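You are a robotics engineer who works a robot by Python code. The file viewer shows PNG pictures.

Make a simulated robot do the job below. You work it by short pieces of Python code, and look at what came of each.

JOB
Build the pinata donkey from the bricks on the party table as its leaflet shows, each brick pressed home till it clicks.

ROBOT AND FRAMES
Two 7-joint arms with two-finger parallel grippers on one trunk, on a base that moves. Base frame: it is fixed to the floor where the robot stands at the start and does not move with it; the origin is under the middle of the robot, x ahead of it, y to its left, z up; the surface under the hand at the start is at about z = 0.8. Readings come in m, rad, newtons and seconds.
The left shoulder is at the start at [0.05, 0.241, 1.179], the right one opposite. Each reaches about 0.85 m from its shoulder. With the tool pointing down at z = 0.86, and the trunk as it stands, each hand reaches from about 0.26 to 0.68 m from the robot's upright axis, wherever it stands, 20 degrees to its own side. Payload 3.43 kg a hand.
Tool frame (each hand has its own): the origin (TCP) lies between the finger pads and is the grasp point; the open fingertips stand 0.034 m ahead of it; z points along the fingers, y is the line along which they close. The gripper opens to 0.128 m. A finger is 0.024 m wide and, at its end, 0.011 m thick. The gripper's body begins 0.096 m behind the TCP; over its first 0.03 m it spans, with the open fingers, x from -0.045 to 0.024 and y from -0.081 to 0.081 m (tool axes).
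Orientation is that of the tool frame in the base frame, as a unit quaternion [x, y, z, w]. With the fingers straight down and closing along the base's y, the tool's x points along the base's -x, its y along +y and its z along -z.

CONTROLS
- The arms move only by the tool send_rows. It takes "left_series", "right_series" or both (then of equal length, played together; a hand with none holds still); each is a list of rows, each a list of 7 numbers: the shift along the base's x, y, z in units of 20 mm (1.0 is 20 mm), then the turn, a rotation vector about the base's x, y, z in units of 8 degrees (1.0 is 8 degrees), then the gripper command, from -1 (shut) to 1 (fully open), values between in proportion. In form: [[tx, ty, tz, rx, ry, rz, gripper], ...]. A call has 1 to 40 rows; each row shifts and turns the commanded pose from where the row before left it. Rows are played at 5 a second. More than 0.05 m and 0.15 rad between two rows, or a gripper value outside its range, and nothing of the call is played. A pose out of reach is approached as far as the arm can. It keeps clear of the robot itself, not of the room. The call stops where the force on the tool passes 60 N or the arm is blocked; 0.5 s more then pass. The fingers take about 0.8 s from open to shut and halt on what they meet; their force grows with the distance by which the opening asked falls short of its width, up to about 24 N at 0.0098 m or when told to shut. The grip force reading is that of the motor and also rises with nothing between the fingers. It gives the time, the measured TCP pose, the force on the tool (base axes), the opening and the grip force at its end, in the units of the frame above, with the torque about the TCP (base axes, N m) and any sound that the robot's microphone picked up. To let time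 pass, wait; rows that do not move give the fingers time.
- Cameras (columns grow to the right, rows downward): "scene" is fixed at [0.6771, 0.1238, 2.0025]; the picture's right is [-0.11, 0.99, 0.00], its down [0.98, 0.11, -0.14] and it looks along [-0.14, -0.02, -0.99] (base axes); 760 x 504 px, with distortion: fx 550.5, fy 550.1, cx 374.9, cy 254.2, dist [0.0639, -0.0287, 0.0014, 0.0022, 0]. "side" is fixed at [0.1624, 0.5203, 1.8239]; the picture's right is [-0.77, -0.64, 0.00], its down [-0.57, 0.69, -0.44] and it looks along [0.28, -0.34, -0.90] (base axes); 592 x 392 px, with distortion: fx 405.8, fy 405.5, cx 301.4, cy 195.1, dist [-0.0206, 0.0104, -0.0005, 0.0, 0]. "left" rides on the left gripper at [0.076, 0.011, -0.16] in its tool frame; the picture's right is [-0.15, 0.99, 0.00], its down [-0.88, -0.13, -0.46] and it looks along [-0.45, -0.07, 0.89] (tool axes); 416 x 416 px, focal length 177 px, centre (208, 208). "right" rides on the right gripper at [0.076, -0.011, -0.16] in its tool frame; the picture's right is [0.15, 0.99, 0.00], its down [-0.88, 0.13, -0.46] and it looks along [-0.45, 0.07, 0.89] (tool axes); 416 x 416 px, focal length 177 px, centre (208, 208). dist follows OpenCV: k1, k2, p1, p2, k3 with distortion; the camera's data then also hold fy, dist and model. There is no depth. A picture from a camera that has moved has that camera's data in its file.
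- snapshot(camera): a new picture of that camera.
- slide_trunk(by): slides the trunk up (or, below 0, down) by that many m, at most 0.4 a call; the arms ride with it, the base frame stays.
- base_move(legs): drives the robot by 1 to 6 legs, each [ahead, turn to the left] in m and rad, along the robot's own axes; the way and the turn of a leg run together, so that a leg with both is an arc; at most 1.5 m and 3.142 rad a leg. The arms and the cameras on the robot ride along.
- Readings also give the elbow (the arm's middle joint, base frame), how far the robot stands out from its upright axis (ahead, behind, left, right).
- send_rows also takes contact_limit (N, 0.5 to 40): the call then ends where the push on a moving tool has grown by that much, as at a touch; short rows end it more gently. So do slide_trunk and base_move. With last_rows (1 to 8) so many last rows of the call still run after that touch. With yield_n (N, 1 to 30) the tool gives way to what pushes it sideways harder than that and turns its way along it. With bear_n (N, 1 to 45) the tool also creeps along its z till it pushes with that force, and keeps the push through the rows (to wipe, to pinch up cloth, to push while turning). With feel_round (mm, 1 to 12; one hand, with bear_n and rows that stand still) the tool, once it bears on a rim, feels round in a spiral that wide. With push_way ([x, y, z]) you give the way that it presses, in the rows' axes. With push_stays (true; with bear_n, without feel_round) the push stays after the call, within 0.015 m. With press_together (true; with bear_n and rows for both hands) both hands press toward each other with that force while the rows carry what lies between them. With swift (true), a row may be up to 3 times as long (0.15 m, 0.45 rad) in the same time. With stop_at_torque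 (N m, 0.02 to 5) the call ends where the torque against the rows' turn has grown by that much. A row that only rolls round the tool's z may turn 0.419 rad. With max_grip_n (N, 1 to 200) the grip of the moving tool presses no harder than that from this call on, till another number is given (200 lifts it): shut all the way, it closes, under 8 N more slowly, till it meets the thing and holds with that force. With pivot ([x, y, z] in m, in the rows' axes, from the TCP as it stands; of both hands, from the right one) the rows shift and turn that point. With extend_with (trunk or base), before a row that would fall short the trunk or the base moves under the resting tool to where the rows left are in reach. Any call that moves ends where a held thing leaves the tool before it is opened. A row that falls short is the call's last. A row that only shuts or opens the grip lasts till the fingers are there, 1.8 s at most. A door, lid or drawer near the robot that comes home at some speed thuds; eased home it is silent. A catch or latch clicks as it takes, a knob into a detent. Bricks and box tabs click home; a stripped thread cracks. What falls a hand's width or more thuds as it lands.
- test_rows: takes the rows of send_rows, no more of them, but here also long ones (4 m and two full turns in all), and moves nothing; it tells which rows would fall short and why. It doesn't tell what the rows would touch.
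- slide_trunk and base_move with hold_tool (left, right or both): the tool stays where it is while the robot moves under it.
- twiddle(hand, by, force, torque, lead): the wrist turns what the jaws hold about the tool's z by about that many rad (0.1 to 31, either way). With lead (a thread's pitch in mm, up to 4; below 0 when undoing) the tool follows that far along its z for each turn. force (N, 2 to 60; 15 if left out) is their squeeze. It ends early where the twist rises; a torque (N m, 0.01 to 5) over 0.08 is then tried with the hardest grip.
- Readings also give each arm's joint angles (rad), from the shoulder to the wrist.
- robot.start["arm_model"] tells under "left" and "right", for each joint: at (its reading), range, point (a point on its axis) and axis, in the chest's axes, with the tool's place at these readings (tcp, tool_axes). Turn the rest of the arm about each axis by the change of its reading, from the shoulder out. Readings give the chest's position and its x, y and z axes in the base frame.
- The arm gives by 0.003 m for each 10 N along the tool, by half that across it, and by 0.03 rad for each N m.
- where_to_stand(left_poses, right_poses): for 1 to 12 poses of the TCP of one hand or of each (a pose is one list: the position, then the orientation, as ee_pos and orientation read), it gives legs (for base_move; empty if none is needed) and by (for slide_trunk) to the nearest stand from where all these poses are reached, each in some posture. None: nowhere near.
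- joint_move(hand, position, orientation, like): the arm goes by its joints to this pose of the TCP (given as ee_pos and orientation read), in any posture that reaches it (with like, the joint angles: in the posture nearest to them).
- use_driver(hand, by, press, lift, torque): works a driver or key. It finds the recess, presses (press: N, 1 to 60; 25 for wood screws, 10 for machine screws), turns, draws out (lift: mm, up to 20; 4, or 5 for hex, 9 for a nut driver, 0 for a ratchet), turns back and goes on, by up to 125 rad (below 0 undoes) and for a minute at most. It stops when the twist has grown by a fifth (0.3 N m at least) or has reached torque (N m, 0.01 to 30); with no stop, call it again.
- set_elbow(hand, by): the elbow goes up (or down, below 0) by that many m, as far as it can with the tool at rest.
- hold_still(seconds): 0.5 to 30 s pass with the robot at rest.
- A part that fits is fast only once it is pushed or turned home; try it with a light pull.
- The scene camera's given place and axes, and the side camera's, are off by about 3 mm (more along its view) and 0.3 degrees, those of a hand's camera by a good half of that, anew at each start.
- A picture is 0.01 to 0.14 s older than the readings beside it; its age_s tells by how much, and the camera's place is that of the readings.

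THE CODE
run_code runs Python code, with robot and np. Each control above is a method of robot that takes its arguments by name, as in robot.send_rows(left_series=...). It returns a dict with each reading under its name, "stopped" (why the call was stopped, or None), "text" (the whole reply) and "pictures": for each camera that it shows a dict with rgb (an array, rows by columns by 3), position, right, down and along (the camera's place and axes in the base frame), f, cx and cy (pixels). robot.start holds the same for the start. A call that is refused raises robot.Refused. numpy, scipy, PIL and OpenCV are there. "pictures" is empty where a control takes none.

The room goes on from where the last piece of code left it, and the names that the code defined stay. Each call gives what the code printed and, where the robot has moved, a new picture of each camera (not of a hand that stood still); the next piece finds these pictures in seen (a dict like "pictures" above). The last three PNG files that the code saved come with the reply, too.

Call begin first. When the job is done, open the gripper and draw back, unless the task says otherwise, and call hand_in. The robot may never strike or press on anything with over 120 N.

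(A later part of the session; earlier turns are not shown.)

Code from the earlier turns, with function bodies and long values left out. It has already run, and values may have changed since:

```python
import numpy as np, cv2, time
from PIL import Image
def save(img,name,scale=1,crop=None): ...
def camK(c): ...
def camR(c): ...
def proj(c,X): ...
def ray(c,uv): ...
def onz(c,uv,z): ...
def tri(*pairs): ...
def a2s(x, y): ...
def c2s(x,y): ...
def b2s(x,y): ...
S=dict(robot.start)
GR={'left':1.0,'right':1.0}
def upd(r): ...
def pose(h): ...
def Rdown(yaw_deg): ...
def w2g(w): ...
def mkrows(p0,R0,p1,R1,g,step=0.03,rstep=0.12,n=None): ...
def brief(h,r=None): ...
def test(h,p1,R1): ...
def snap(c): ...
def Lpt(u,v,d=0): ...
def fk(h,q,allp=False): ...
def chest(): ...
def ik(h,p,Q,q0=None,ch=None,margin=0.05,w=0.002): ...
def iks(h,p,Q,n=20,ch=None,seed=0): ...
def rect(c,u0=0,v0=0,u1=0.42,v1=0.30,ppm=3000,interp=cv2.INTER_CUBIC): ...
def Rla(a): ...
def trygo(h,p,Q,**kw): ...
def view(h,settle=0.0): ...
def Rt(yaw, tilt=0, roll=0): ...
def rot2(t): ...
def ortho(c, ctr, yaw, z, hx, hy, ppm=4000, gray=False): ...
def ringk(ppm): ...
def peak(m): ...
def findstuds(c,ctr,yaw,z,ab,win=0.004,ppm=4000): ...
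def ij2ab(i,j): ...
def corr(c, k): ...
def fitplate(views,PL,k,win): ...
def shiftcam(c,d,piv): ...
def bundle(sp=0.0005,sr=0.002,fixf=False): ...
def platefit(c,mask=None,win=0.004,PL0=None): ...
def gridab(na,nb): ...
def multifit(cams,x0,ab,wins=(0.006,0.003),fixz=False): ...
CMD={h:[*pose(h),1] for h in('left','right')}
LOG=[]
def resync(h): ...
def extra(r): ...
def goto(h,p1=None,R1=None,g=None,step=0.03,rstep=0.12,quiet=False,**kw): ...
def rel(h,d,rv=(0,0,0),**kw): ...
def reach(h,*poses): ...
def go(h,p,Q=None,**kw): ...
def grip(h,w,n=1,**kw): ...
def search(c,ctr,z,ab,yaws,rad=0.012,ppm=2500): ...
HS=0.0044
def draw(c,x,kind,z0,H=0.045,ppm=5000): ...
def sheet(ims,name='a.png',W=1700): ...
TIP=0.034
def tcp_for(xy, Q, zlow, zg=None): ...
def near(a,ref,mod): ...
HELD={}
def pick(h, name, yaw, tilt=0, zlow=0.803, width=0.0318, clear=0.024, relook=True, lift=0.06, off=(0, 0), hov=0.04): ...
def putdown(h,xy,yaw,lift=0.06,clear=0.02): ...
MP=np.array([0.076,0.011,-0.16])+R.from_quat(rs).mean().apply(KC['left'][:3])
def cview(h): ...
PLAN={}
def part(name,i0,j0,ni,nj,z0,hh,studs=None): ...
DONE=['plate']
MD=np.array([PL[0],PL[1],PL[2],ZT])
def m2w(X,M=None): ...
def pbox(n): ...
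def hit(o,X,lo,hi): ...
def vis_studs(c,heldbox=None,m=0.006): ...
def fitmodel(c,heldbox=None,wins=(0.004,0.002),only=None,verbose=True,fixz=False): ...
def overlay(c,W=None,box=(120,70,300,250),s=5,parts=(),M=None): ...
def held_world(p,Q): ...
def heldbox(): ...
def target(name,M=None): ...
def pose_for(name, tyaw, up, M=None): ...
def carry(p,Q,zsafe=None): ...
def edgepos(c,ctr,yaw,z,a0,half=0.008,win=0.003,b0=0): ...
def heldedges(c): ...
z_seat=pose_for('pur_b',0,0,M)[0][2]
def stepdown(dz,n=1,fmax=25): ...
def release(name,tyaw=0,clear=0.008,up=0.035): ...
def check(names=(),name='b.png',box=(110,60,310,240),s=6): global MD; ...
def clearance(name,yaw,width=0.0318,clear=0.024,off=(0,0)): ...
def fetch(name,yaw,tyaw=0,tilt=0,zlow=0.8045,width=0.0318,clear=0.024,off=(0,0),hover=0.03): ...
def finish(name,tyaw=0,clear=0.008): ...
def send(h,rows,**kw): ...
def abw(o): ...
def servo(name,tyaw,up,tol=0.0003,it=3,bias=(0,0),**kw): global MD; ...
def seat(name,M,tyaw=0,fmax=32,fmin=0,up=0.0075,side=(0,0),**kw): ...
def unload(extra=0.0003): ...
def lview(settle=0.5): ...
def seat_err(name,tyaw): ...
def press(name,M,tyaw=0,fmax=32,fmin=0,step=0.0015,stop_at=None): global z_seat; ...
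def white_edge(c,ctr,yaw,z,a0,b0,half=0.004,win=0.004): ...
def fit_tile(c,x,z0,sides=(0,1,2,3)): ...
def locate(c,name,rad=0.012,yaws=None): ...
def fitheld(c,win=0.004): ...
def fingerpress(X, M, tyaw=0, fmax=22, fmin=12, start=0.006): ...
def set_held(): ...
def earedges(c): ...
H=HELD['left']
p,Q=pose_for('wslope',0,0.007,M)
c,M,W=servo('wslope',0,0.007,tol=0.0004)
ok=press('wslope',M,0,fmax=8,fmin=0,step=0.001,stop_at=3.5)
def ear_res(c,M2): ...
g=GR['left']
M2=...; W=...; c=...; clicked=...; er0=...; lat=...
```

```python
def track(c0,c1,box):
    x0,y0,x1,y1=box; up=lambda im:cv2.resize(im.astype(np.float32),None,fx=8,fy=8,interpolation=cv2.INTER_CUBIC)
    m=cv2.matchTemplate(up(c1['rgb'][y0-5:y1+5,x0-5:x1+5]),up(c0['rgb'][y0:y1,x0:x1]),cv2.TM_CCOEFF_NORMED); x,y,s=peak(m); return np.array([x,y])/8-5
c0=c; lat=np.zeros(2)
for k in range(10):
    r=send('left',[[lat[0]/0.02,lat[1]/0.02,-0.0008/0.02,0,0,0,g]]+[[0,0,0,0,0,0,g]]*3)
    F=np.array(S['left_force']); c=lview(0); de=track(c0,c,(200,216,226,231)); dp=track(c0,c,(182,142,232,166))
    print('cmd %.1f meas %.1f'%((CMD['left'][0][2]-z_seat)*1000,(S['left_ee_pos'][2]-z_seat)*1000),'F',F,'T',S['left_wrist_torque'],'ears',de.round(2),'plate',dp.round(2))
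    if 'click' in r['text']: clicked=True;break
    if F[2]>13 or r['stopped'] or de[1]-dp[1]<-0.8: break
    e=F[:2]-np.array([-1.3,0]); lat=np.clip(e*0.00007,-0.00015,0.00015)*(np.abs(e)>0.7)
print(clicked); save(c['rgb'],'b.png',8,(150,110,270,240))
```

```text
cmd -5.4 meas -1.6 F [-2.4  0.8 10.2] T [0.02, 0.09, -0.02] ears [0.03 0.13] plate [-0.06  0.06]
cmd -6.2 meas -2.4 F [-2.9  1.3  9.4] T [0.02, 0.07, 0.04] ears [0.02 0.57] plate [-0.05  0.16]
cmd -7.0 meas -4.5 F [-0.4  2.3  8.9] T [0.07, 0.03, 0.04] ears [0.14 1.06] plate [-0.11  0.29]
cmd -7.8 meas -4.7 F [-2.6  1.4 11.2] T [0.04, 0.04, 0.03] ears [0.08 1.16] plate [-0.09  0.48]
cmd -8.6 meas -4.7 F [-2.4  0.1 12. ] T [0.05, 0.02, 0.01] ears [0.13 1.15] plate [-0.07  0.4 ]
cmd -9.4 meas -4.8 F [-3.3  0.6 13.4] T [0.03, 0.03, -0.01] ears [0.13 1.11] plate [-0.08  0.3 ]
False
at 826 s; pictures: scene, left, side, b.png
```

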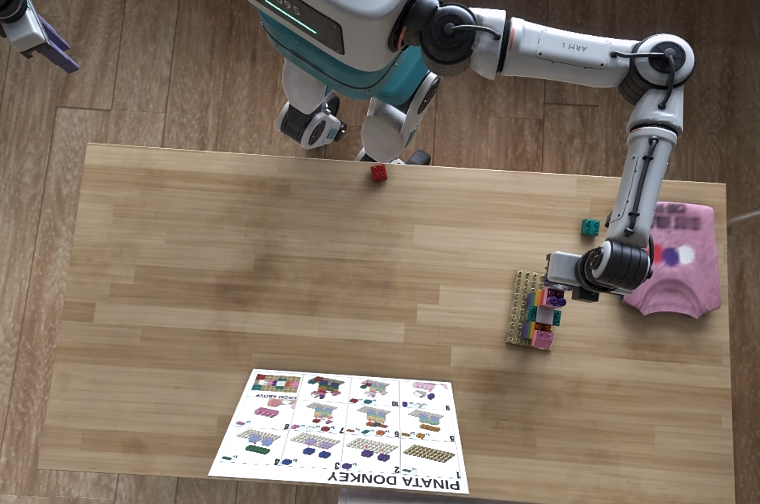

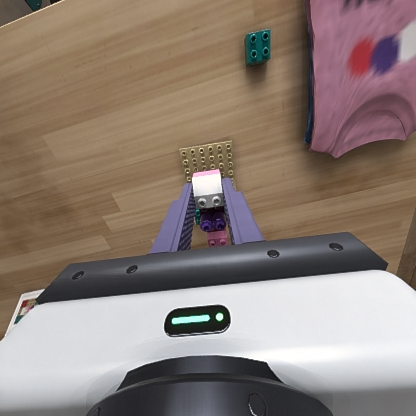

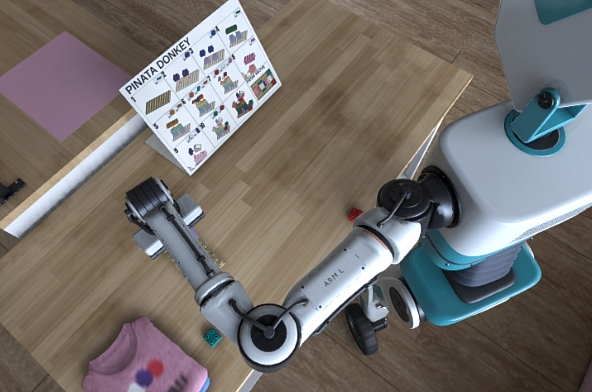

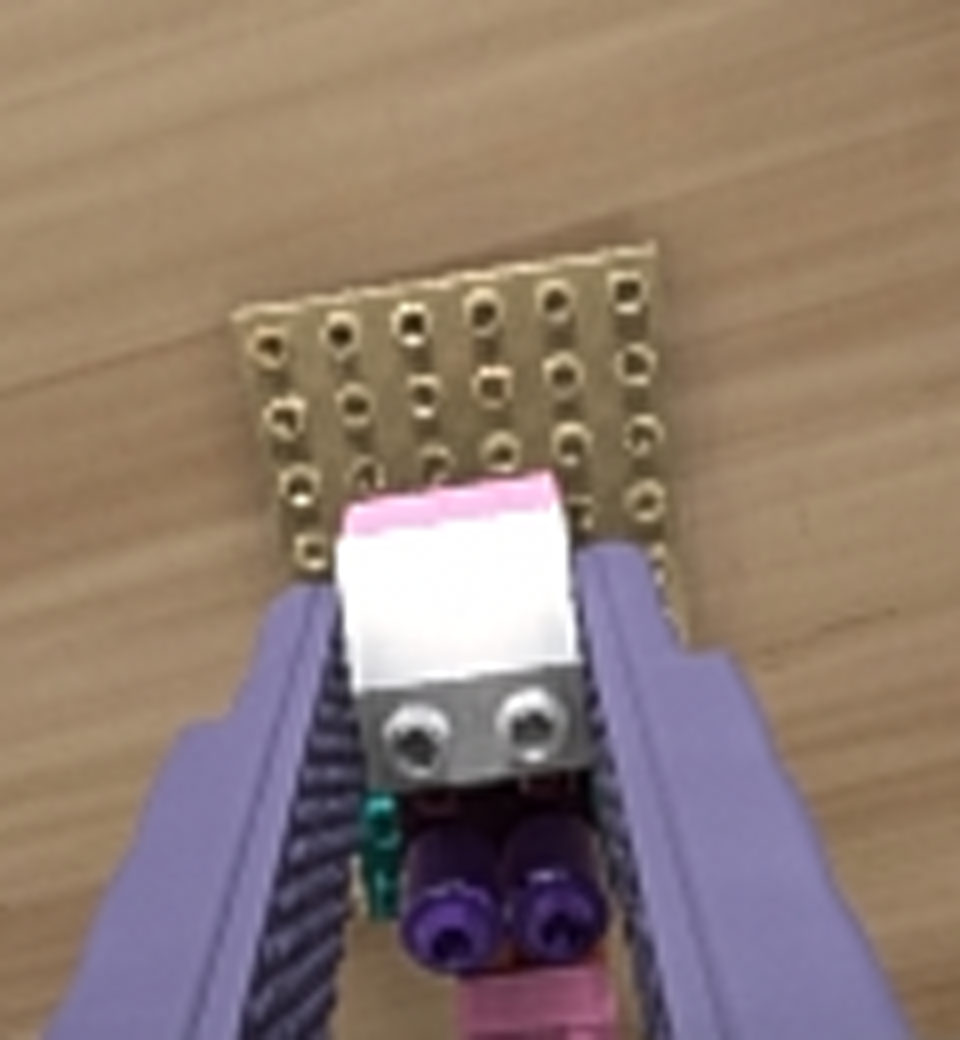

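```python
_view=view
def view(h,settle=0.0):
    if settle: upd(robot.hold_still(seconds=settle))
    r=robot.snapshot(camera=h); c=dict(r['pictures'][h])
    if 'heard' in r['text']: print('   >> (snapshot)',r['text'])
    c['tcp']=np.array(S[h+'_ee_pos']); c['quat']=np.array(S[h+'_orientation']); c['hand']=h; c['w']=S[h+'_width']; c['q']=np.array(S[h+'_joint angles'])
    return c
def upd(r):
    for k,v in r.items():
        if k!='pictures': S[k]=v
    if 'heard' in r['text']: print('   [%s at %.1f s]'%([l for l in r['text'].split('\n') if 'heard' in l],r['clock']))
    return r
print(robot.snapshot(camera='left')['text']); print(LOG[-4])
for k in range(5):
    F=np.array(S['left_force']); lat=np.clip(F[:2]*0.00012,-0.0003,0.0003)*(np.abs(F[:2])>0.7)
    r=send('left',[[lat[0]/0.02,lat[1]/0.02,(-0.0003 if F[2]<13.5 else 0)/0.02,0,0,0,g]]+[[0,0,0,0,0,0,g]]*5)
    F=np.array(S['left_force']); c=lview(0); de=track(c0,c,(200,216,226,231)); dp=track(c0,c,(182,142,232,166))
    print('cmd %.1f meas %.1f'%((CMD['left'][0][2]-z_seat)*1000,(S['left_ee_pos'][2]-z_seat)*1000),'F',F,'T',S['left_wrist_torque'],'ears',de.round(2),'plate',dp.round(2))
    if 'click' in r['text']: clicked=True;break
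    if F[2]>15 or r['stopped'] or de[1]-dp[1]<0.2: break
print(clicked)
```

```text
taken
clock: 822.9
left_ee_pos: [0.5395, 0.4607, 0.9762]
left_orientation: [0.039, 0.999, 0.001, 0.0]
left_force: [-0.4, 2.3, 8.9]
left_mean force: [-1.03, 1.62, 8.95]
left_wrist_torque: [0.07, 0.03, 0.04]
left_width: 0.0309
left_finger_force: 24.2
left_joint angles: [1.34, 2.014, -1.339, 1.71, 1.669, -1.583, 0.113]
left_elbow: [0.2431, 0.4992, 1.2066]
right_ee_pos: [0.2084, -0.5352, 1.0003]
right_orientation: [0.482, 0.876, 0.0, -0.002]
right_force: [0.2, -0.6, 0.5]
right_mean force: [-0.17, -0.18, -0.03]
right_wrist_torque: [-0.01, 0.02, -0.03]
right_width: 0.0361
right_finger_force: 0.0
right_joint angles: [1.92, 1.372, -1.77, 1.934, -1.456, 1.684, -2.058]
right_elbow: [-0.0889, -0.5396, 1.1997]
left joints allow a turn about the tool's z of: [2.967, -2.793]
trunk travel left (down, up): [-0.35, 0.051]
robot x, y, heading: [0.054, 0.0028, -0.485]
stands out: [0.442, 0.28, 0.704, 0.604]
chest position: [0.0507, -0.0014, 1.1761]
chest axes: [[0.8857, -0.4642, 0.0005], [0.4642, 0.8857, 0.0008], [-0.0008, -0.0005, 1.0]]
stops so far: 1
cmd -9.7 meas -4.8 F [-2.1 -0.3 12.7] T [0.0, 0.01, 0.04] ears [0.1  1.11] plate [-0.09  0.24]
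cmd -10.0 meas -4.9 F [-1.1  0.  14.5] T [0.03, -0.1, 0.02] ears [0.1  1.06] plate [-0.14  0.06]
cmd -10.0 meas -4.9 F [-0.3  0.1 14.1] T [-0.01, -0.09, 0.03] ears [0.08 1.05] plate [-0.13  0.04]
cmd -10.0 meas -4.9 F [-1.9  0.6 13.8] T [-0.02, -0.11, 0.02] ears [0.08 1.04] plate [-0.14  0.02]
cmd -10.0 meas -4.9 F [-1.2 -1.1 14.3] T [0.01, -0.08, 0.04] ears [0.09 1.05] plate [-0.16  0.01]
False
at 832 s; pictures: scene, side
```

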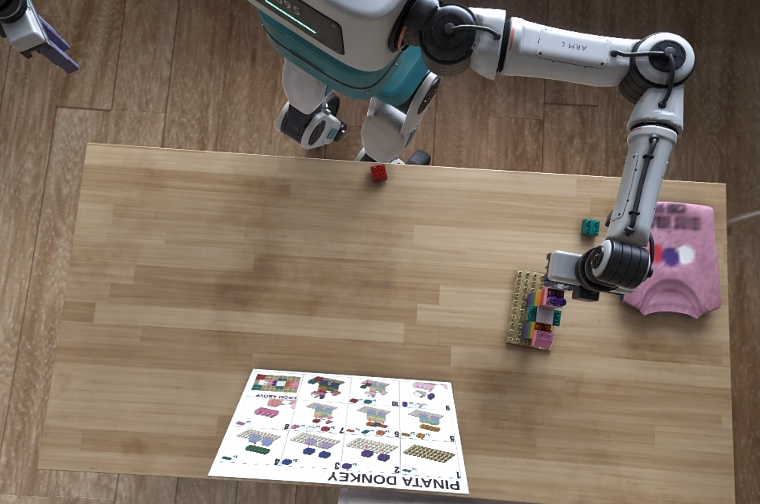

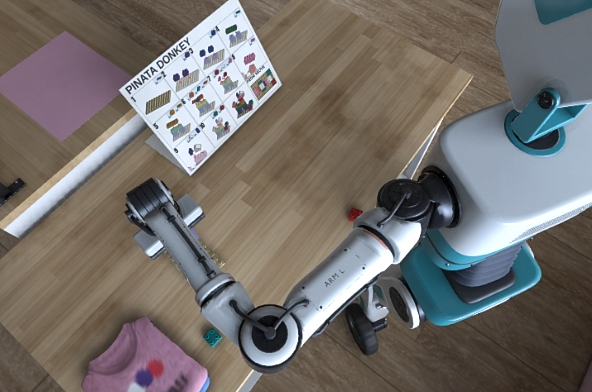

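```python
release('wslope',0); DONE.append('wslope'); rel('left',[0,0,0.01],g=w2g(0.128),quiet=True); c=check(['wslope'])
def lookpose(X,yaw,tilt,back,up=0.0):
    Q=Rt(yaw,tilt); return np.array(X)-Q.apply([0.03+up,0,TIP+back]),Q
Xh=m2w([0.045,0,0.135])[0]
for yaw,tilt in((86,75),(86,60),(-4,70),(40,70)):
    p,Q=lookpose(Xh,yaw,tilt,0.02,0.03); q,e=ik('left',p,Q); print(yaw,tilt,p,q.round(2),round(e,4),p+Q.apply(MP),chest()[1]@fk('left',q,True)[2][3]+chest()[0])
```

```text
left t=832.6 p [0.5394 0.461  0.9759] rv [ 0.   -0.23 -4.47] F [-0.1, -0.9, 5.5] T [-0.01, -0.13, 0.02] w 0.0309 gf 24.0 stop None
 model [0.5847 0.4572] yaw 175.47 z 0.8000 n 16 / 16 e 0.07 d [-1.15  0.53 -0.03]
   px res: {'ear_a': (1, [0.17, -0.22]), 'ear_b': (1, [0.07, 0.08])}
 seated brick in tool mm [ 2.7  -0.68 35.83] assumed [ 2.61 -0.45 36.83]
left t=834.4 p [0.5393 0.4608 0.9761] rv [ 0.11 -0.23 -4.47] F [-0.2, 0.1, -0.7] T [0.02, 0.0, -0.03] w 0.0399 gf 0.1 stop None
 model [0.5857 0.4568] yaw 175.54 z 0.8001 n 15 / 25 e 0.07 d [-0.15  0.15  0.07]
   px res: {'ear_a': (1, [0.01, -0.17]), 'ear_b': (1, [-0.13, 0.04]), 'teal24': (1, [0.13, 0.4]), 'wslope': (2, [0.01, -0.16])}
86 75 [0.5383 0.4237 1.0069] [-0.64  2.12 -0.04  2.12  1.14 -1.96  2.83] 0.0002 [0.516  0.2515 0.9771] [0.4308 0.373  1.2937]
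86 60 [0.5397 0.4436 1.014 ] [ 0.08  1.89 -0.45  2.16  1.03 -1.96  2.49] 0.0002 [0.5173 0.2695 1.03  ] [0.3557 0.4492 1.2658]
-4 70 [0.5107 0.4624 1.0099] [ 2.92  2.52 -1.42  1.96  1.24 -1.93 -0.47] 0.0826 [0.3364 0.4848 0.9953] [0.2499 0.3922 0.9432]
40 70 [0.5177 0.4409 1.0099] [ 2.03  2.49 -2.29  2.46 -0.24 -1.32  1.46] 0.0441 [0.3768 0.3359 0.9953] [0.1174 0.4641 1.0593]
at 838 s; pictures: scene, left, side, b.png
```

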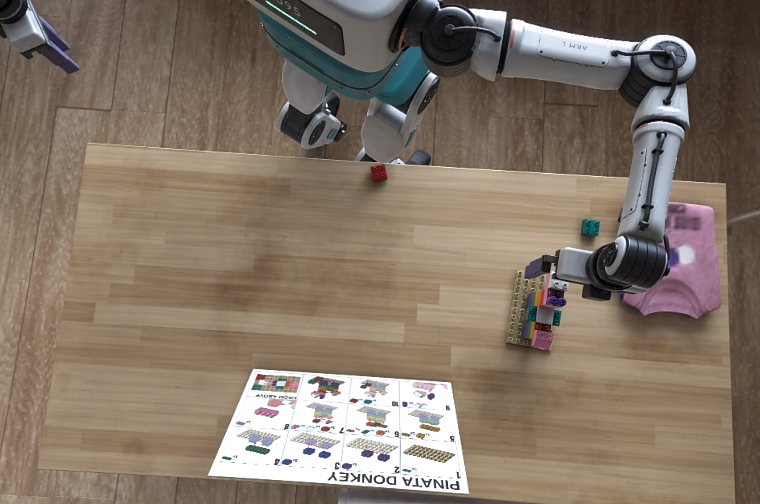

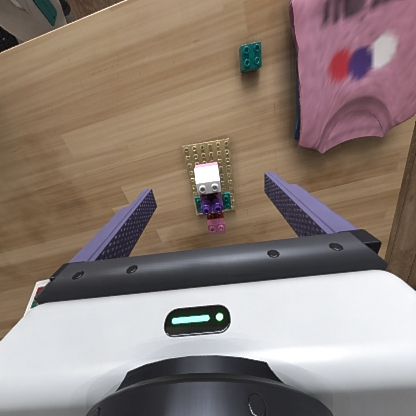

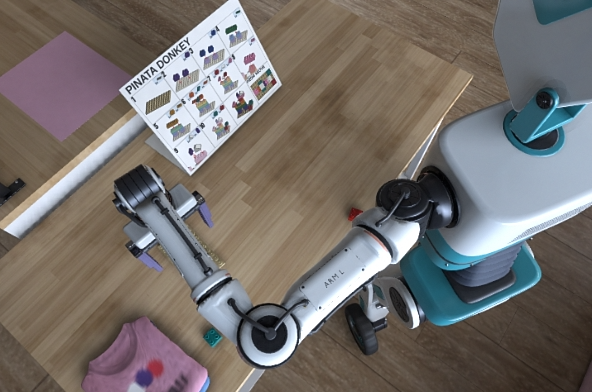

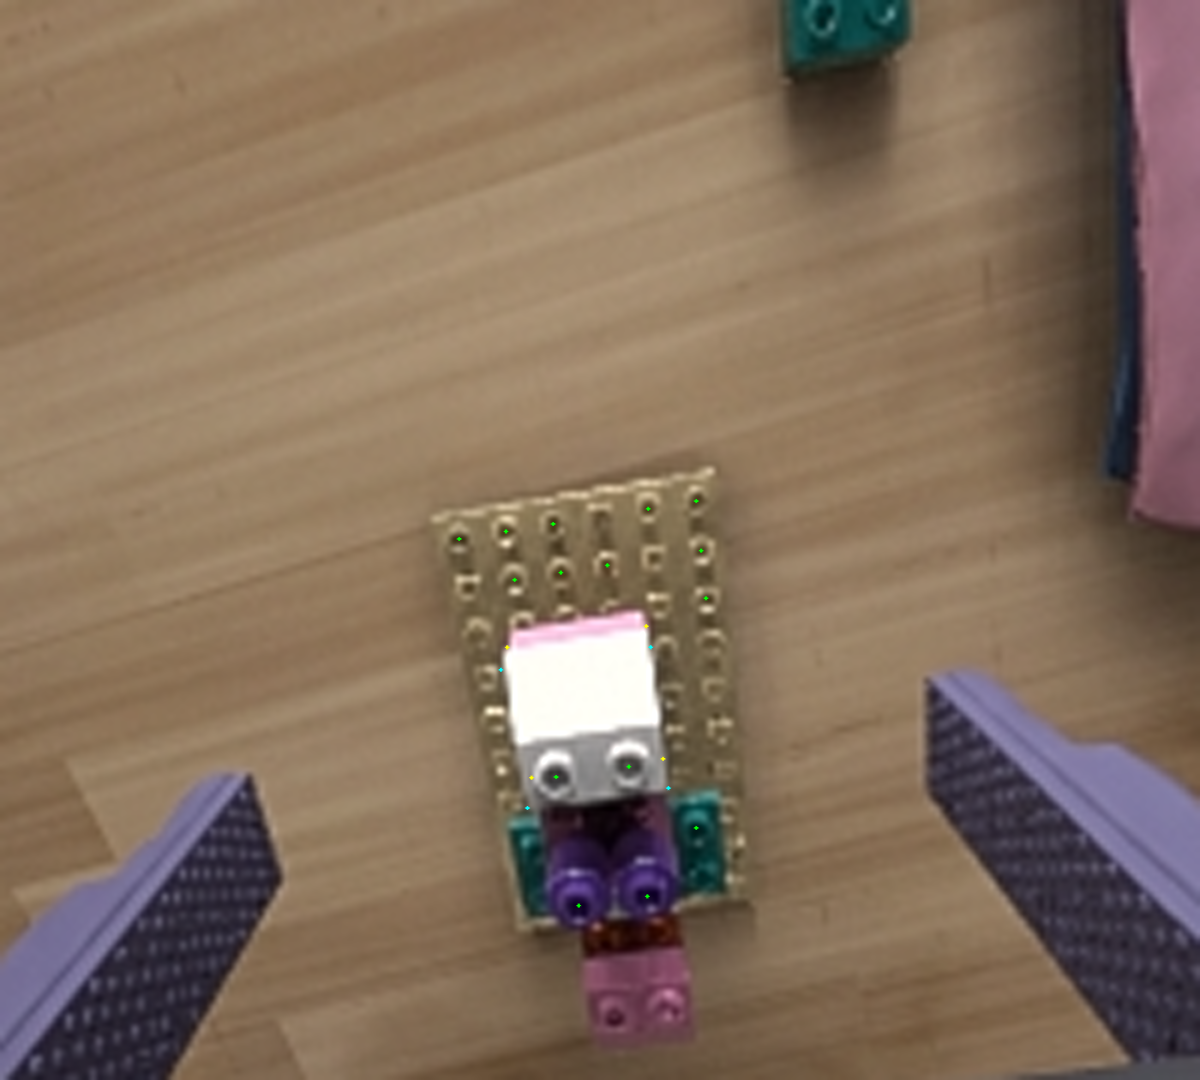

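```python
Q=Rt(np.degrees(MD[2])-180+90); ztop=PLAN['wslope']['z0']+PLAN['wslope']['h']+HS
X=np.r_[ij2ab(6,2.5),ztop]
pt=m2w(X)[0]-Q.apply([0,-0.0004,TIP])
go('left',pt+[0,0,0.045],Q,quiet=True); c=lview(); M,W=fitmodel(c); MD[:3]=M[:3]
imA=overlay(c,W,parts=['wslope'],M=M,box=(140,110,280,240),s=7)
grip('left',0.0215); pt=m2w(X,M)[0]-Q.apply([0,-0.0004,TIP])
go('left',pt+[0,0,0.008],Q,step=0.008,contact_limit=4,quiet=True); c=lview(); M,W=fitmodel(c); pt2=m2w(X,M)[0]-Q.apply([0,-0.0004,TIP]); print((pt2-CMD['left'][0])*1000,S['left_width'])
sheet([imA,overlay(c,W,parts=['wslope'],M=M,box=(150,110,270,240),s=7)],W=1900)
```

```text
model [0.5872 0.456 ] yaw 175.92 z 0.8031 n 19 / 33 e 0.12 d [ 1.49 -0.81  3.12]
   px res: {'ear_a': (1, [0.76, 0.08]), 'ear_b': (1, [0.74, -0.02]), 'pslope': (2, [0.0, 0.08]), 'teal24': (3, [0.0, -0.19]), 'wslope': (2, [0.46, 0.29])}
 model [0.588  0.4562] yaw 175.82 z 0.8006 n 18 / 27 e 0.08 d [0.81 0.19 0.64]
   px res: {'pslope': (1, [-0.03, 0.81]), 'teal24': (2, [0.04, 0.08])}
[  0.8484   0.3483 -10.3356] 0.0211
at 845 s; pictures: scene, left, side, a.png
```

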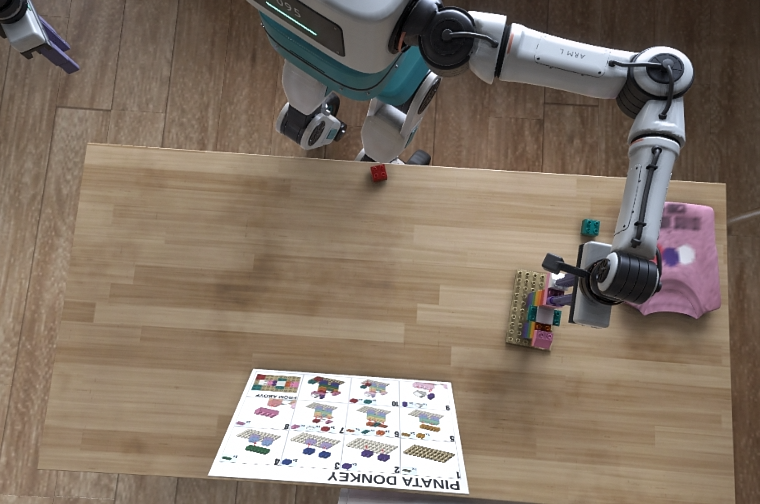

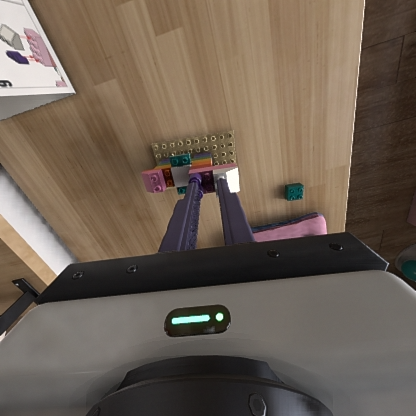

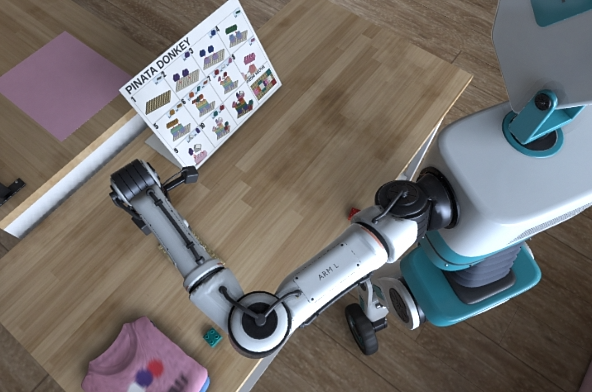

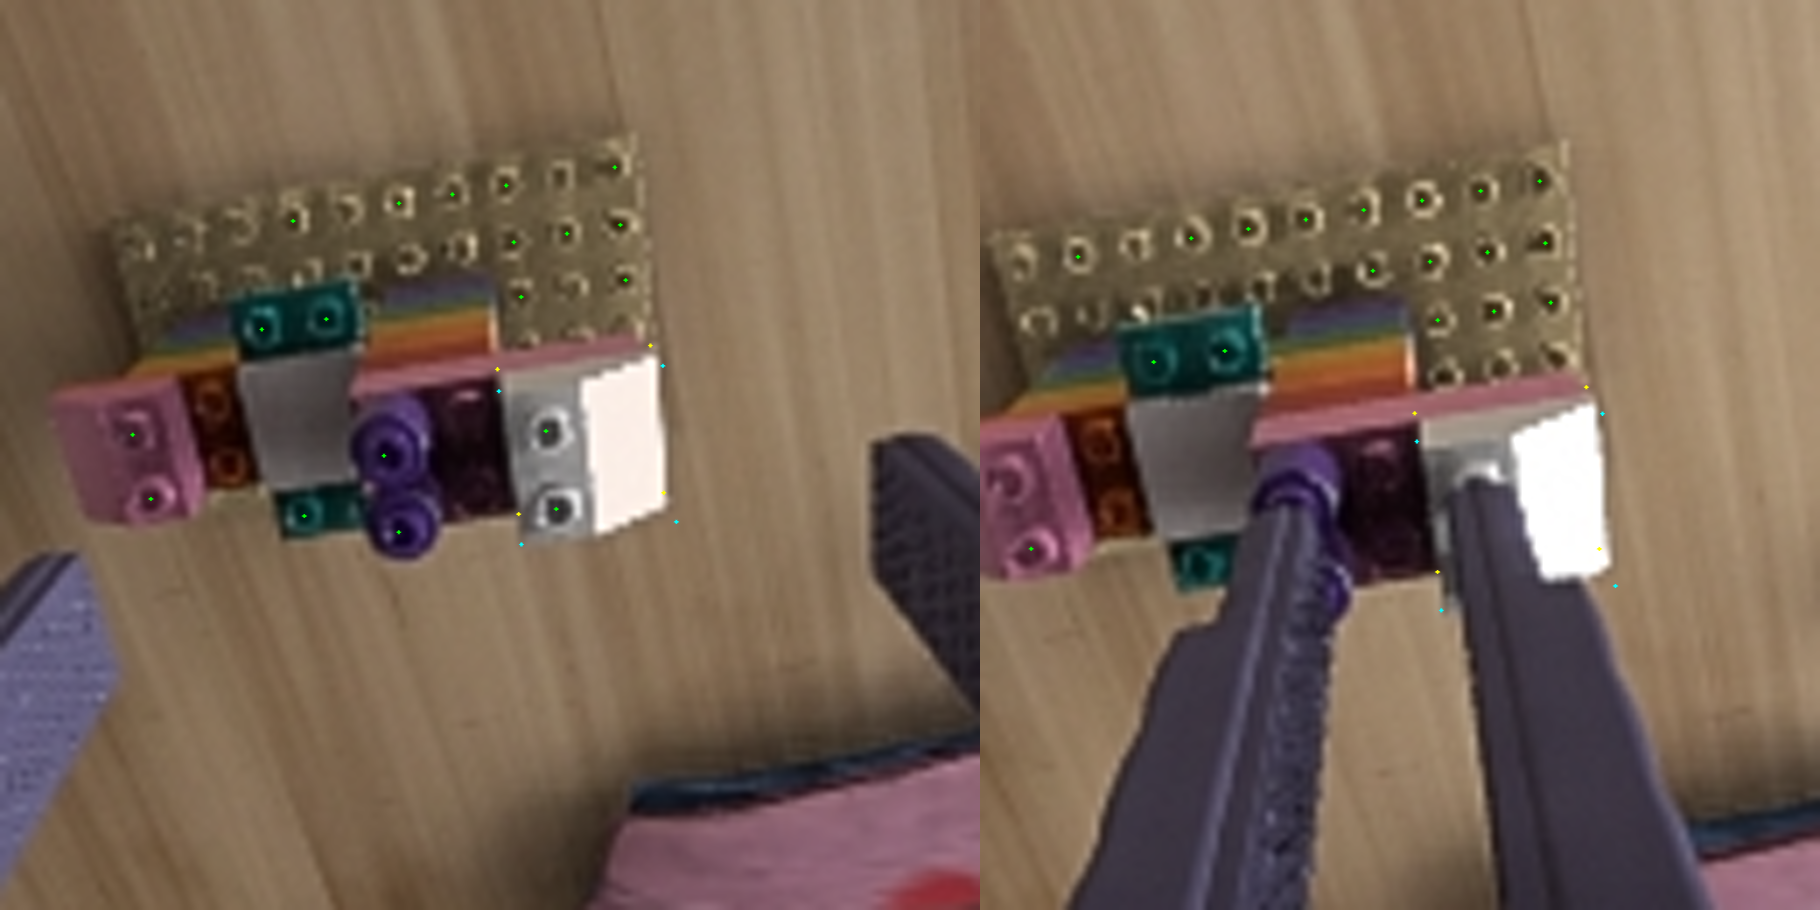

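```python
go('left',pt2+[-0.0003,0,0.004],Q,step=0.003,contact_limit=4,quiet=True); g=GR['left']; zt=pt2[2]
def tstep(dz,dy=0.0,lat=(0,0)):
    r=send('left',[[(lat[0]+TIP*dy)/0.02,lat[1]/0.02,-dz/0.02,0,dy/np.radians(8),0,g]]+[[0,0,0,0,0,0,g]]*4)
    F=np.array(S.get('left_mean force',S['left_force']));T=np.array(S['left_wrist_torque'])
    rx=(-TIP*F[0]-T[1])/max(F[2],1); ry=(T[0]-TIP*F[1])/max(F[2],1)
    print('cmd %.1f meas %.1f'%((CMD['left'][0][2]-zt)*1000,(S['left_ee_pos'][2]-zt)*1000),'F',F,'T',T,'load point mm x %.1f y %.1f'%(rx*1000,ry*1000),'w',S['left_width'])
    return r,F,rx
lat=np.zeros(2); dy=0
for k in range(24):
    r,F,rx=tstep(0.0012,dy,lat)
    if r['stopped'] or F[2]>20 or np.linalg.norm(F[:2])>5: break
    lat=np.clip((F[:2]-[-0.5,0])*0.00008,-0.0002,0.0002)*(np.abs(F[:2])>0.9)*(F[2]>3)
    dy=float(np.clip(-(rx-0.0)*F[2]/33*0.5,-0.003,0.003)) if F[2]>4 else 0
c=lview(0); save(c['rgb'],'b.png',8,(140,110,270,240))
```

```text
cmd 2.7 meas 2.2 F [-0.08 -0.08  0.13] T [ 0.02 -0.02  0.01] load point mm x 22.7 y 22.7 w 0.0211
cmd 1.3 meas -0.0 F [ 0.   -0.24 -0.04] T [0.01 0.01 0.01] load point mm x -10.0 y 18.2 w 0.0211
cmd 0.1 meas -0.5 F [0.09 0.09 1.06] T [0.   0.01 0.03] load point mm x -12.3 y -2.9 w 0.0212
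cmd -1.1 meas -0.5 F [0.18 0.32 3.91] T [-0.04 -0.09  0.02] load point mm x 21.5 y -13.0 w 0.0211
cmd -2.3 meas -0.7 F [0.28 0.36 6.18] T [ 0.02 -0.05 -0.01] load point mm x 6.6 y 1.3 w 0.0212
cmd -3.5 meas -0.7 F [0.04 0.48 8.68] T [-0.01 -0.02 -0.01] load point mm x 2.1 y -3.0 w 0.0212
cmd -4.7 meas -0.8 F [ 1.05 -0.17 10.3 ] T [-0.02 -0.04  0.01] load point mm x 0.4 y -1.4 w 0.0212
cmd -5.9 meas -0.8 F [-0.03  0.54 12.26] T [ 0.02  0.   -0.03] load point mm x 0.1 y 0.1 w 0.0212
cmd -7.1 meas -0.9 F [-0.4   0.93 14.34] T [0.   0.   0.01] load point mm x 0.9 y -2.2 w 0.0212
cmd -8.3 meas -0.9 F [-0.46  1.47 16.24] T [ 0.05  0.03 -0.03] load point mm x -0.9 y 0.0 w 0.0212
   [['heard: click'] at 858.4 s]
   >> heard: click
cmd -9.5 meas -0.9 F [-0.69  0.91 18.27] T [ 0.    0.02 -0.02] load point mm x 0.2 y -1.7 w 0.0212
cmd -10.7 meas -0.9 F [-0.07 -0.04 22.34] T [-0.01  0.07  0.02] load point mm x -3.0 y -0.4 w 0.0212
at 860 s; pictures: scene, left, side, b.png
```

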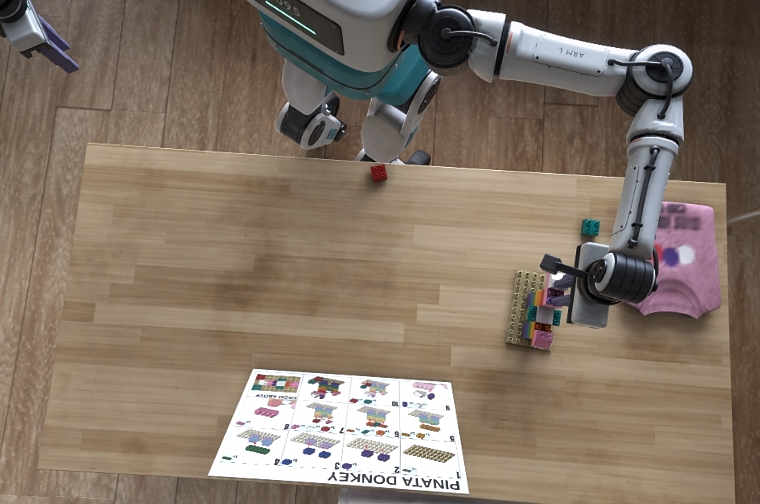

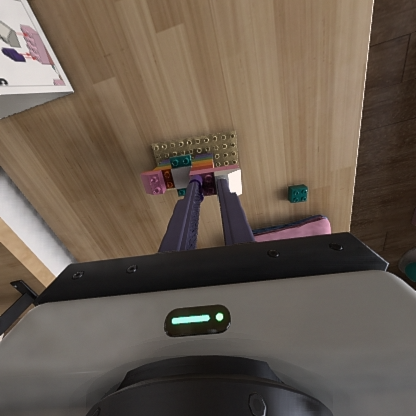

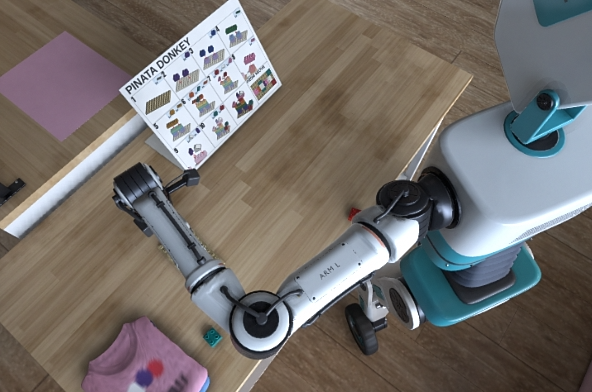

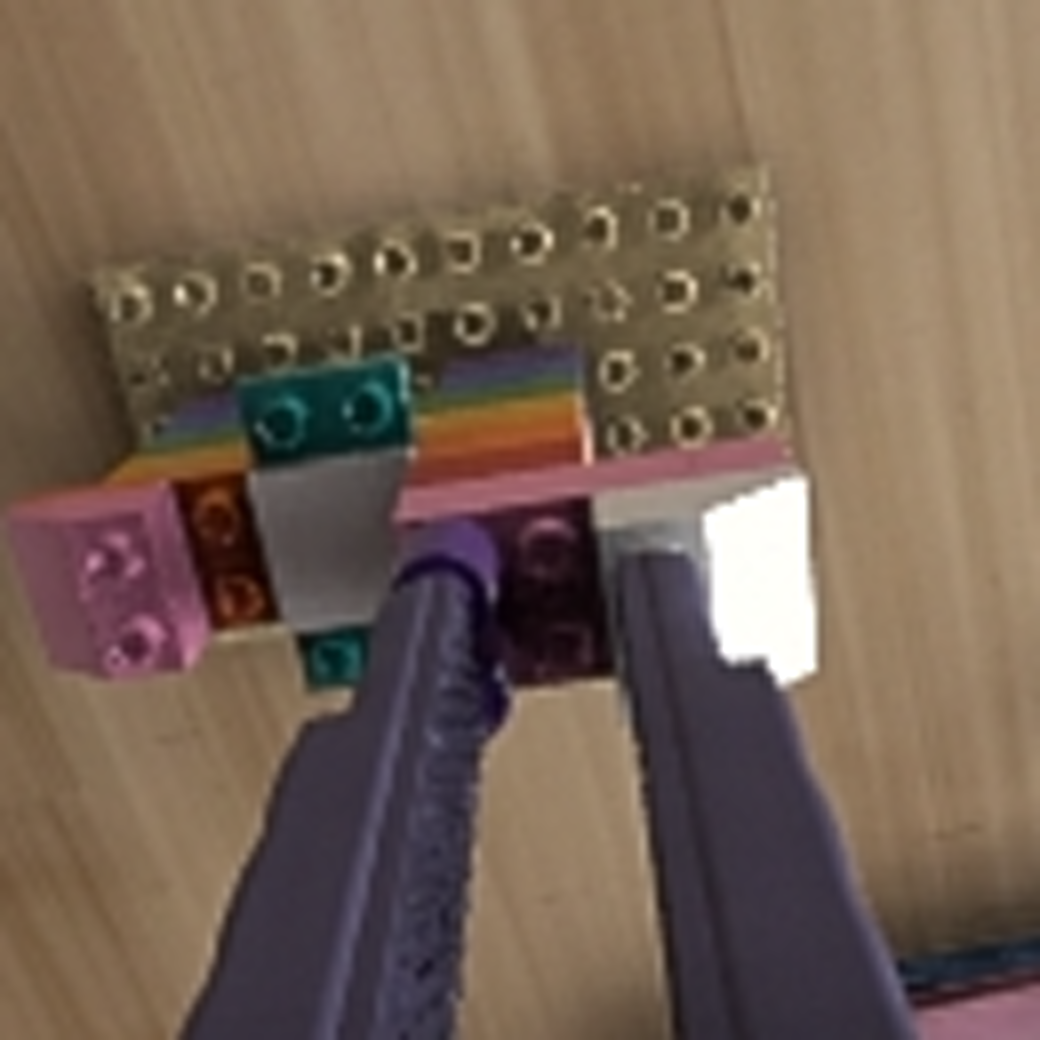

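```python
def bear(Ft,rxt,n):
    global F,rx
    for k in range(n):
        lat=np.clip((F[:2]-[-0.5,0])*0.00008,-0.0002,0.0002)*(np.abs(F[:2])>0.9)
        dy=float(np.clip(-(rx-rxt)*F[2]/33*0.5,-0.002,0.002)); dz=float(np.clip((Ft-F[2])/2200,-0.0012,0.0012))
        r,F,rx=tstep(dz,dy,lat)
        if r['stopped'] or F[2]>40 or np.linalg.norm(F[:2])>5: break
bear(33,-0.005,8); print('neck'); bear(30,0.009,9)
```

```text
cmd -11.9 meas -1.0 F [-0.47 -0.39 24.1 ] T [ 0.01  0.11 -0.02] load point mm x -3.9 y 1.0 w 0.0212
cmd -13.1 meas -1.0 F [-0.32 -0.03 26.23] T [ 0.02  0.07 -0.02] load point mm x -2.3 y 0.8 w 0.0212
cmd -14.3 meas -1.0 F [-0.24  0.12 28.26] T [ 0.02  0.12 -0.03] load point mm x -4.0 y 0.6 w 0.0212
cmd -15.5 meas -1.0 F [-0.67  0.11 30.07] T [-0.03  0.1  -0.02] load point mm x -2.6 y -1.1 w 0.0212
cmd -16.7 meas 0.4 F [-0.45  0.52 33.93] T [-0.03  0.14 -0.03] load point mm x -3.7 y -1.4 w 0.0212
cmd -16.3 meas 0.4 F [-0.19  0.71 32.06] T [ 0.01  0.18 -0.07] load point mm x -5.4 y -0.4 w 0.0213
cmd -16.7 meas 0.4 F [ 0.18  1.   34.04] T [ 0.06  0.16 -0.06] load point mm x -4.9 y 0.8 w 0.0217
cmd -16.2 meas 0.4 F [-0.23  0.52 32.16] T [ 0.01  0.16 -0.07] load point mm x -4.7 y -0.2 w 0.0217
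neck
cmd -15.3 meas 0.4 F [ 0.    0.64 29.71] T [-0.01  0.16 -0.04] load point mm x -5.4 y -1.1 w 0.0217
cmd -15.4 meas 0.4 F [-0.12  0.09 29.41] T [-0.02  0.15 -0.04] load point mm x -5.0 y -0.8 w 0.0217
cmd -15.7 meas 0.4 F [-0.67  0.35 32.04] T [-0.01  0.03 -0.11] load point mm x -0.2 y -0.7 w 0.0217
cmd -14.7 meas 0.4 F [-0.49 -0.08 29.82] T [ 0.02  0.02 -0.08] load point mm x -0.1 y 0.8 w 0.0217
cmd -14.8 meas 0.4 F [-0.41  0.19 29.59] T [ 0.    0.06 -0.07] load point mm x -1.6 y -0.2 w 0.0217
cmd -15.0 meas 0.4 F [-0.57  0.19 30.19] T [-0.05  0.02 -0.06] load point mm x -0.0 y -1.9 w 0.0217
cmd -14.9 meas 0.4 F [-1.06  0.04 29.88] T [ 0.03  0.04 -0.06] load point mm x -0.1 y 1.0 w 0.0217
cmd -15.0 meas 0.4 F [-0.81 -0.02 29.64] T [ 0.01 -0.03 -0.06] load point mm x 1.9 y 0.4 w 0.0217
cmd -15.1 meas 0.3 F [-1.56  0.1  29.98] T [ 0.03 -0.14 -0.04] load point mm x 6.4 y 0.9 w 0.0217
at 878 s; pictures: scene, side
```

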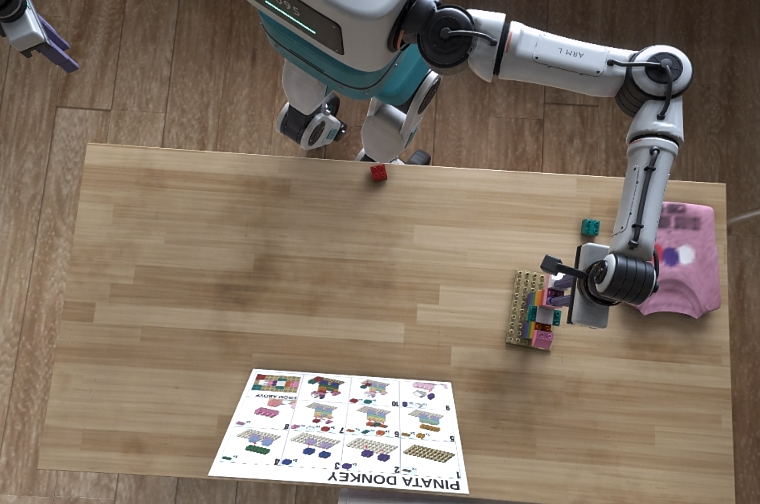

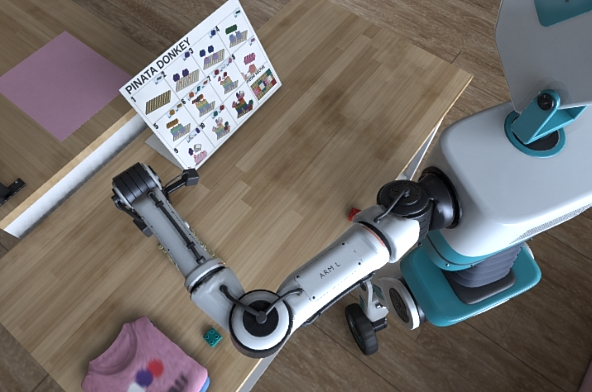

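```python
for k in range(2): rel('left',[0,0,0.008],step=0.002,quiet=True)
rel('left',[0,0,0.02],step=0.006); Q=Rt(np.degrees(MD[2])-90); go('left',CMD['left'][0]+[0.01,0.015,0],Q,g=1.0,quiet=True)
c=lview(); M,W=fitmodel(c); imA=overlay(c,W,parts=['wslope'],M=M,box=(140,100,280,230),s=7)
go('left',CMD['left'][0]+[0.02,-0.015,0],Rt(-4.4),quiet=True); c=lview(); M,W=fitmodel(c); MD[:3]=M[:3]
sheet([imA,overlay(c,W,parts=['wslope'],M=M,box=(150,100,270,230),s=7)],W=1900)
```

```text
left t=881.8 p [0.564  0.4584 1.02  ] rv [ 0.63  0.25 85.54] F [0.0, 1.2, -0.3] T [0.01, 0.03, 0.0] w 0.0213 gf 0.0 stop None
 model [0.5876 0.4571] yaw 175.74 z 0.8031 n 26 / 32 e 0.16 d [0.47 1.14 3.14]
   px res: {'ear_a': (1, [0.7, 0.05]), 'ear_b': (1, [0.86, 0.11]), 'or23': (1, [-0.13, 0.11]), 'pink24': (2, [-0.02, -0.04]), 'pslope': (2, [-0.0, 0.04]), 'teal24': (3, [0.14, -0.11]), 'wslope': (2, [0.6, 0.28])}
 model [0.5877 0.4574] yaw 175.58 z 0.7992 n 17 / 24 e 0.11 d [ 0.52  1.45 -0.85]
   px res: {'ear_a': (1, [0.05, -0.65]), 'ear_b': (1, [-0.02, -0.51]), 'teal24': (2, [0.23, 0.11]), 'wslope': (2, [-0.06, -0.64])}
at 887 s; pictures: scene, left, side, a.png
```

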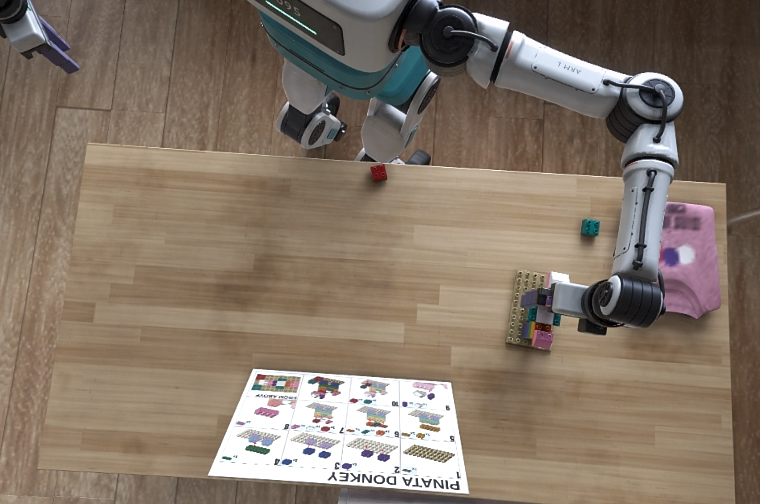

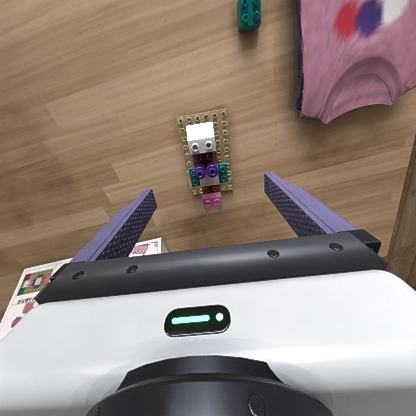

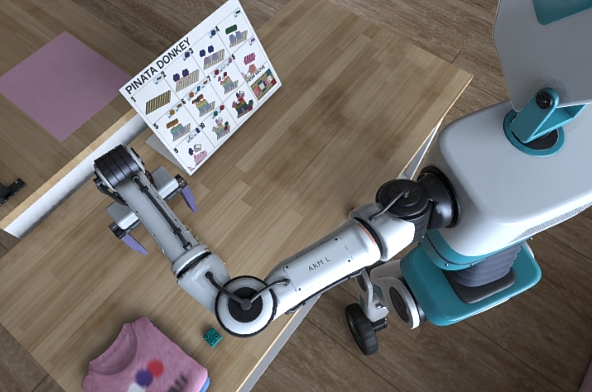

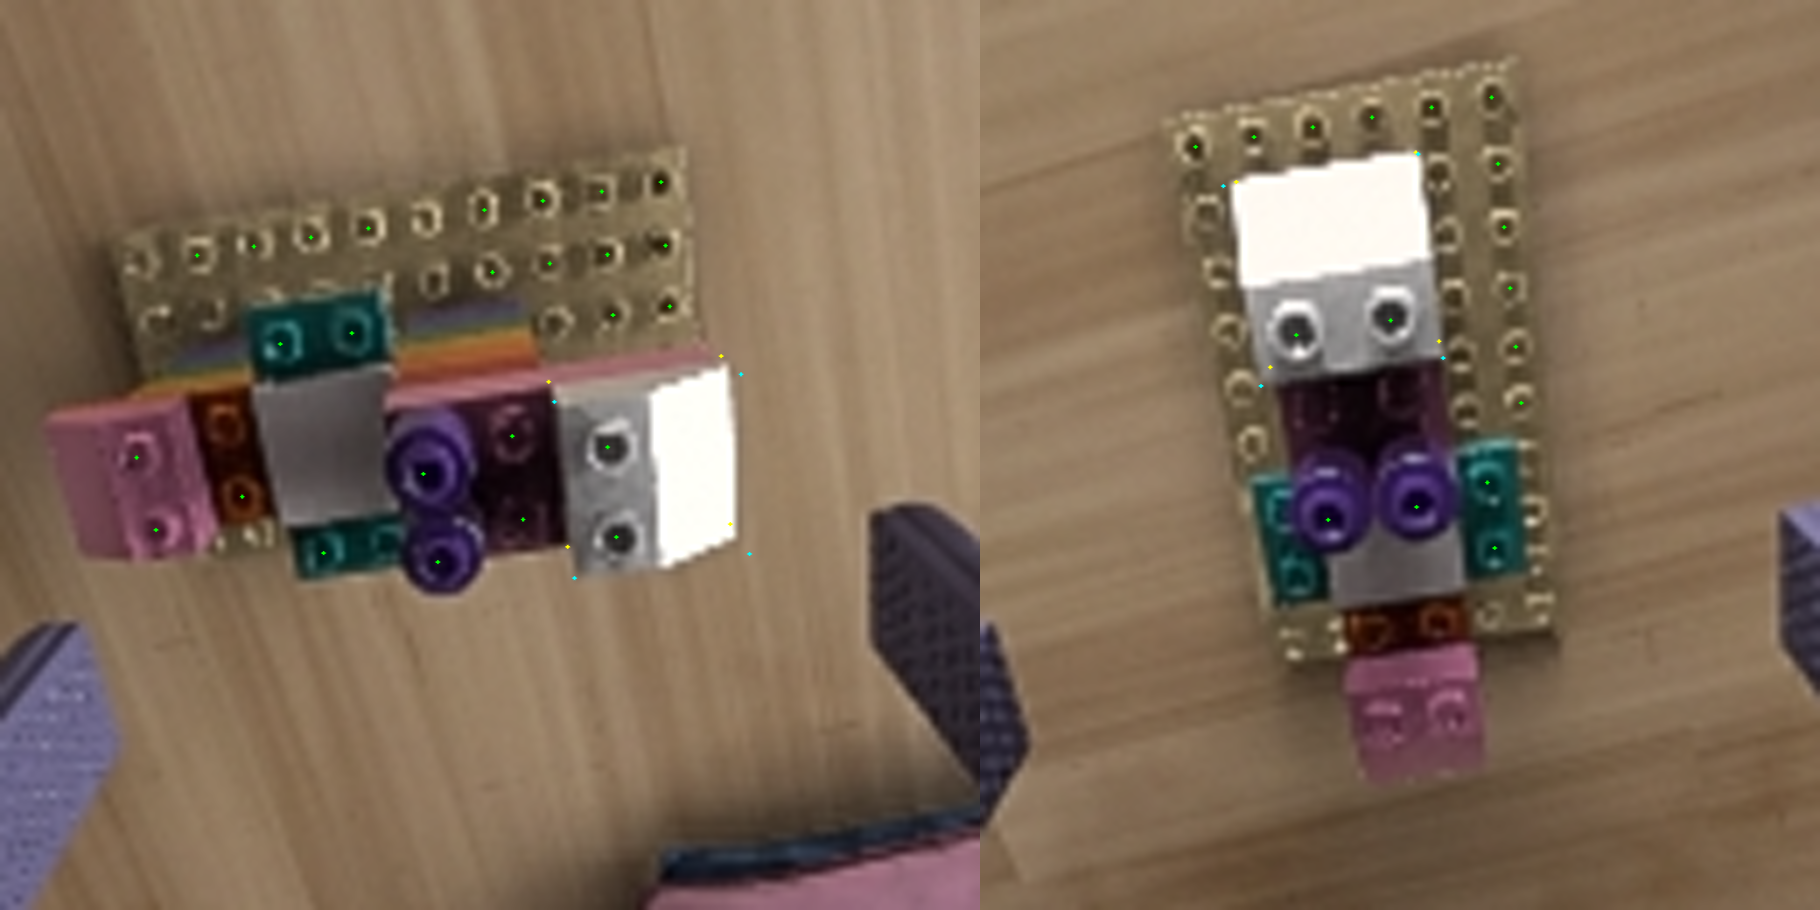

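```python
Xh=m2w([0.032,0,0.14])[0]; print(Xh)
def sidepose(yaw,tilt,past,z):
    t=np.radians(yaw); return np.r_[Xh[:2]+past*np.array([np.cos(t),np.sin(t)]),z],Rt(yaw,tilt)
for yaw,tilt in((-4,70),(20,65),(40,60),(60,55),(86,50),(-30,65),(-50,55)):
    p,Q=sidepose(yaw,tilt,0.04,1.015); print(yaw,tilt,p,p+Q.apply(MP),reach('left',(p,Q)))
```

```text
[0.5558 0.4599 0.94  ]
-4 70 [0.5957 0.4571 1.015 ] [0.4215 0.4795 1.0004] True
20 65 [0.5934 0.4736 1.015 ] [0.4246 0.4229 1.0158] True
40 60 [0.5864 0.4856 1.015 ] [0.4457 0.3807 1.0311] True
60 55 [0.5758 0.4945 1.015 ] [0.4804 0.3496 1.0463] True
86 50 [0.5586 0.4998 1.015 ] [0.5366 0.3311 1.0613] True
-30 65 [0.5904 0.4399 1.015 ] [0.4431 0.5367 1.0158] True
-50 55 [0.5815 0.4293 1.015 ] [0.478  0.5684 1.0463] True
at 887 s; pictures: scene, side
```

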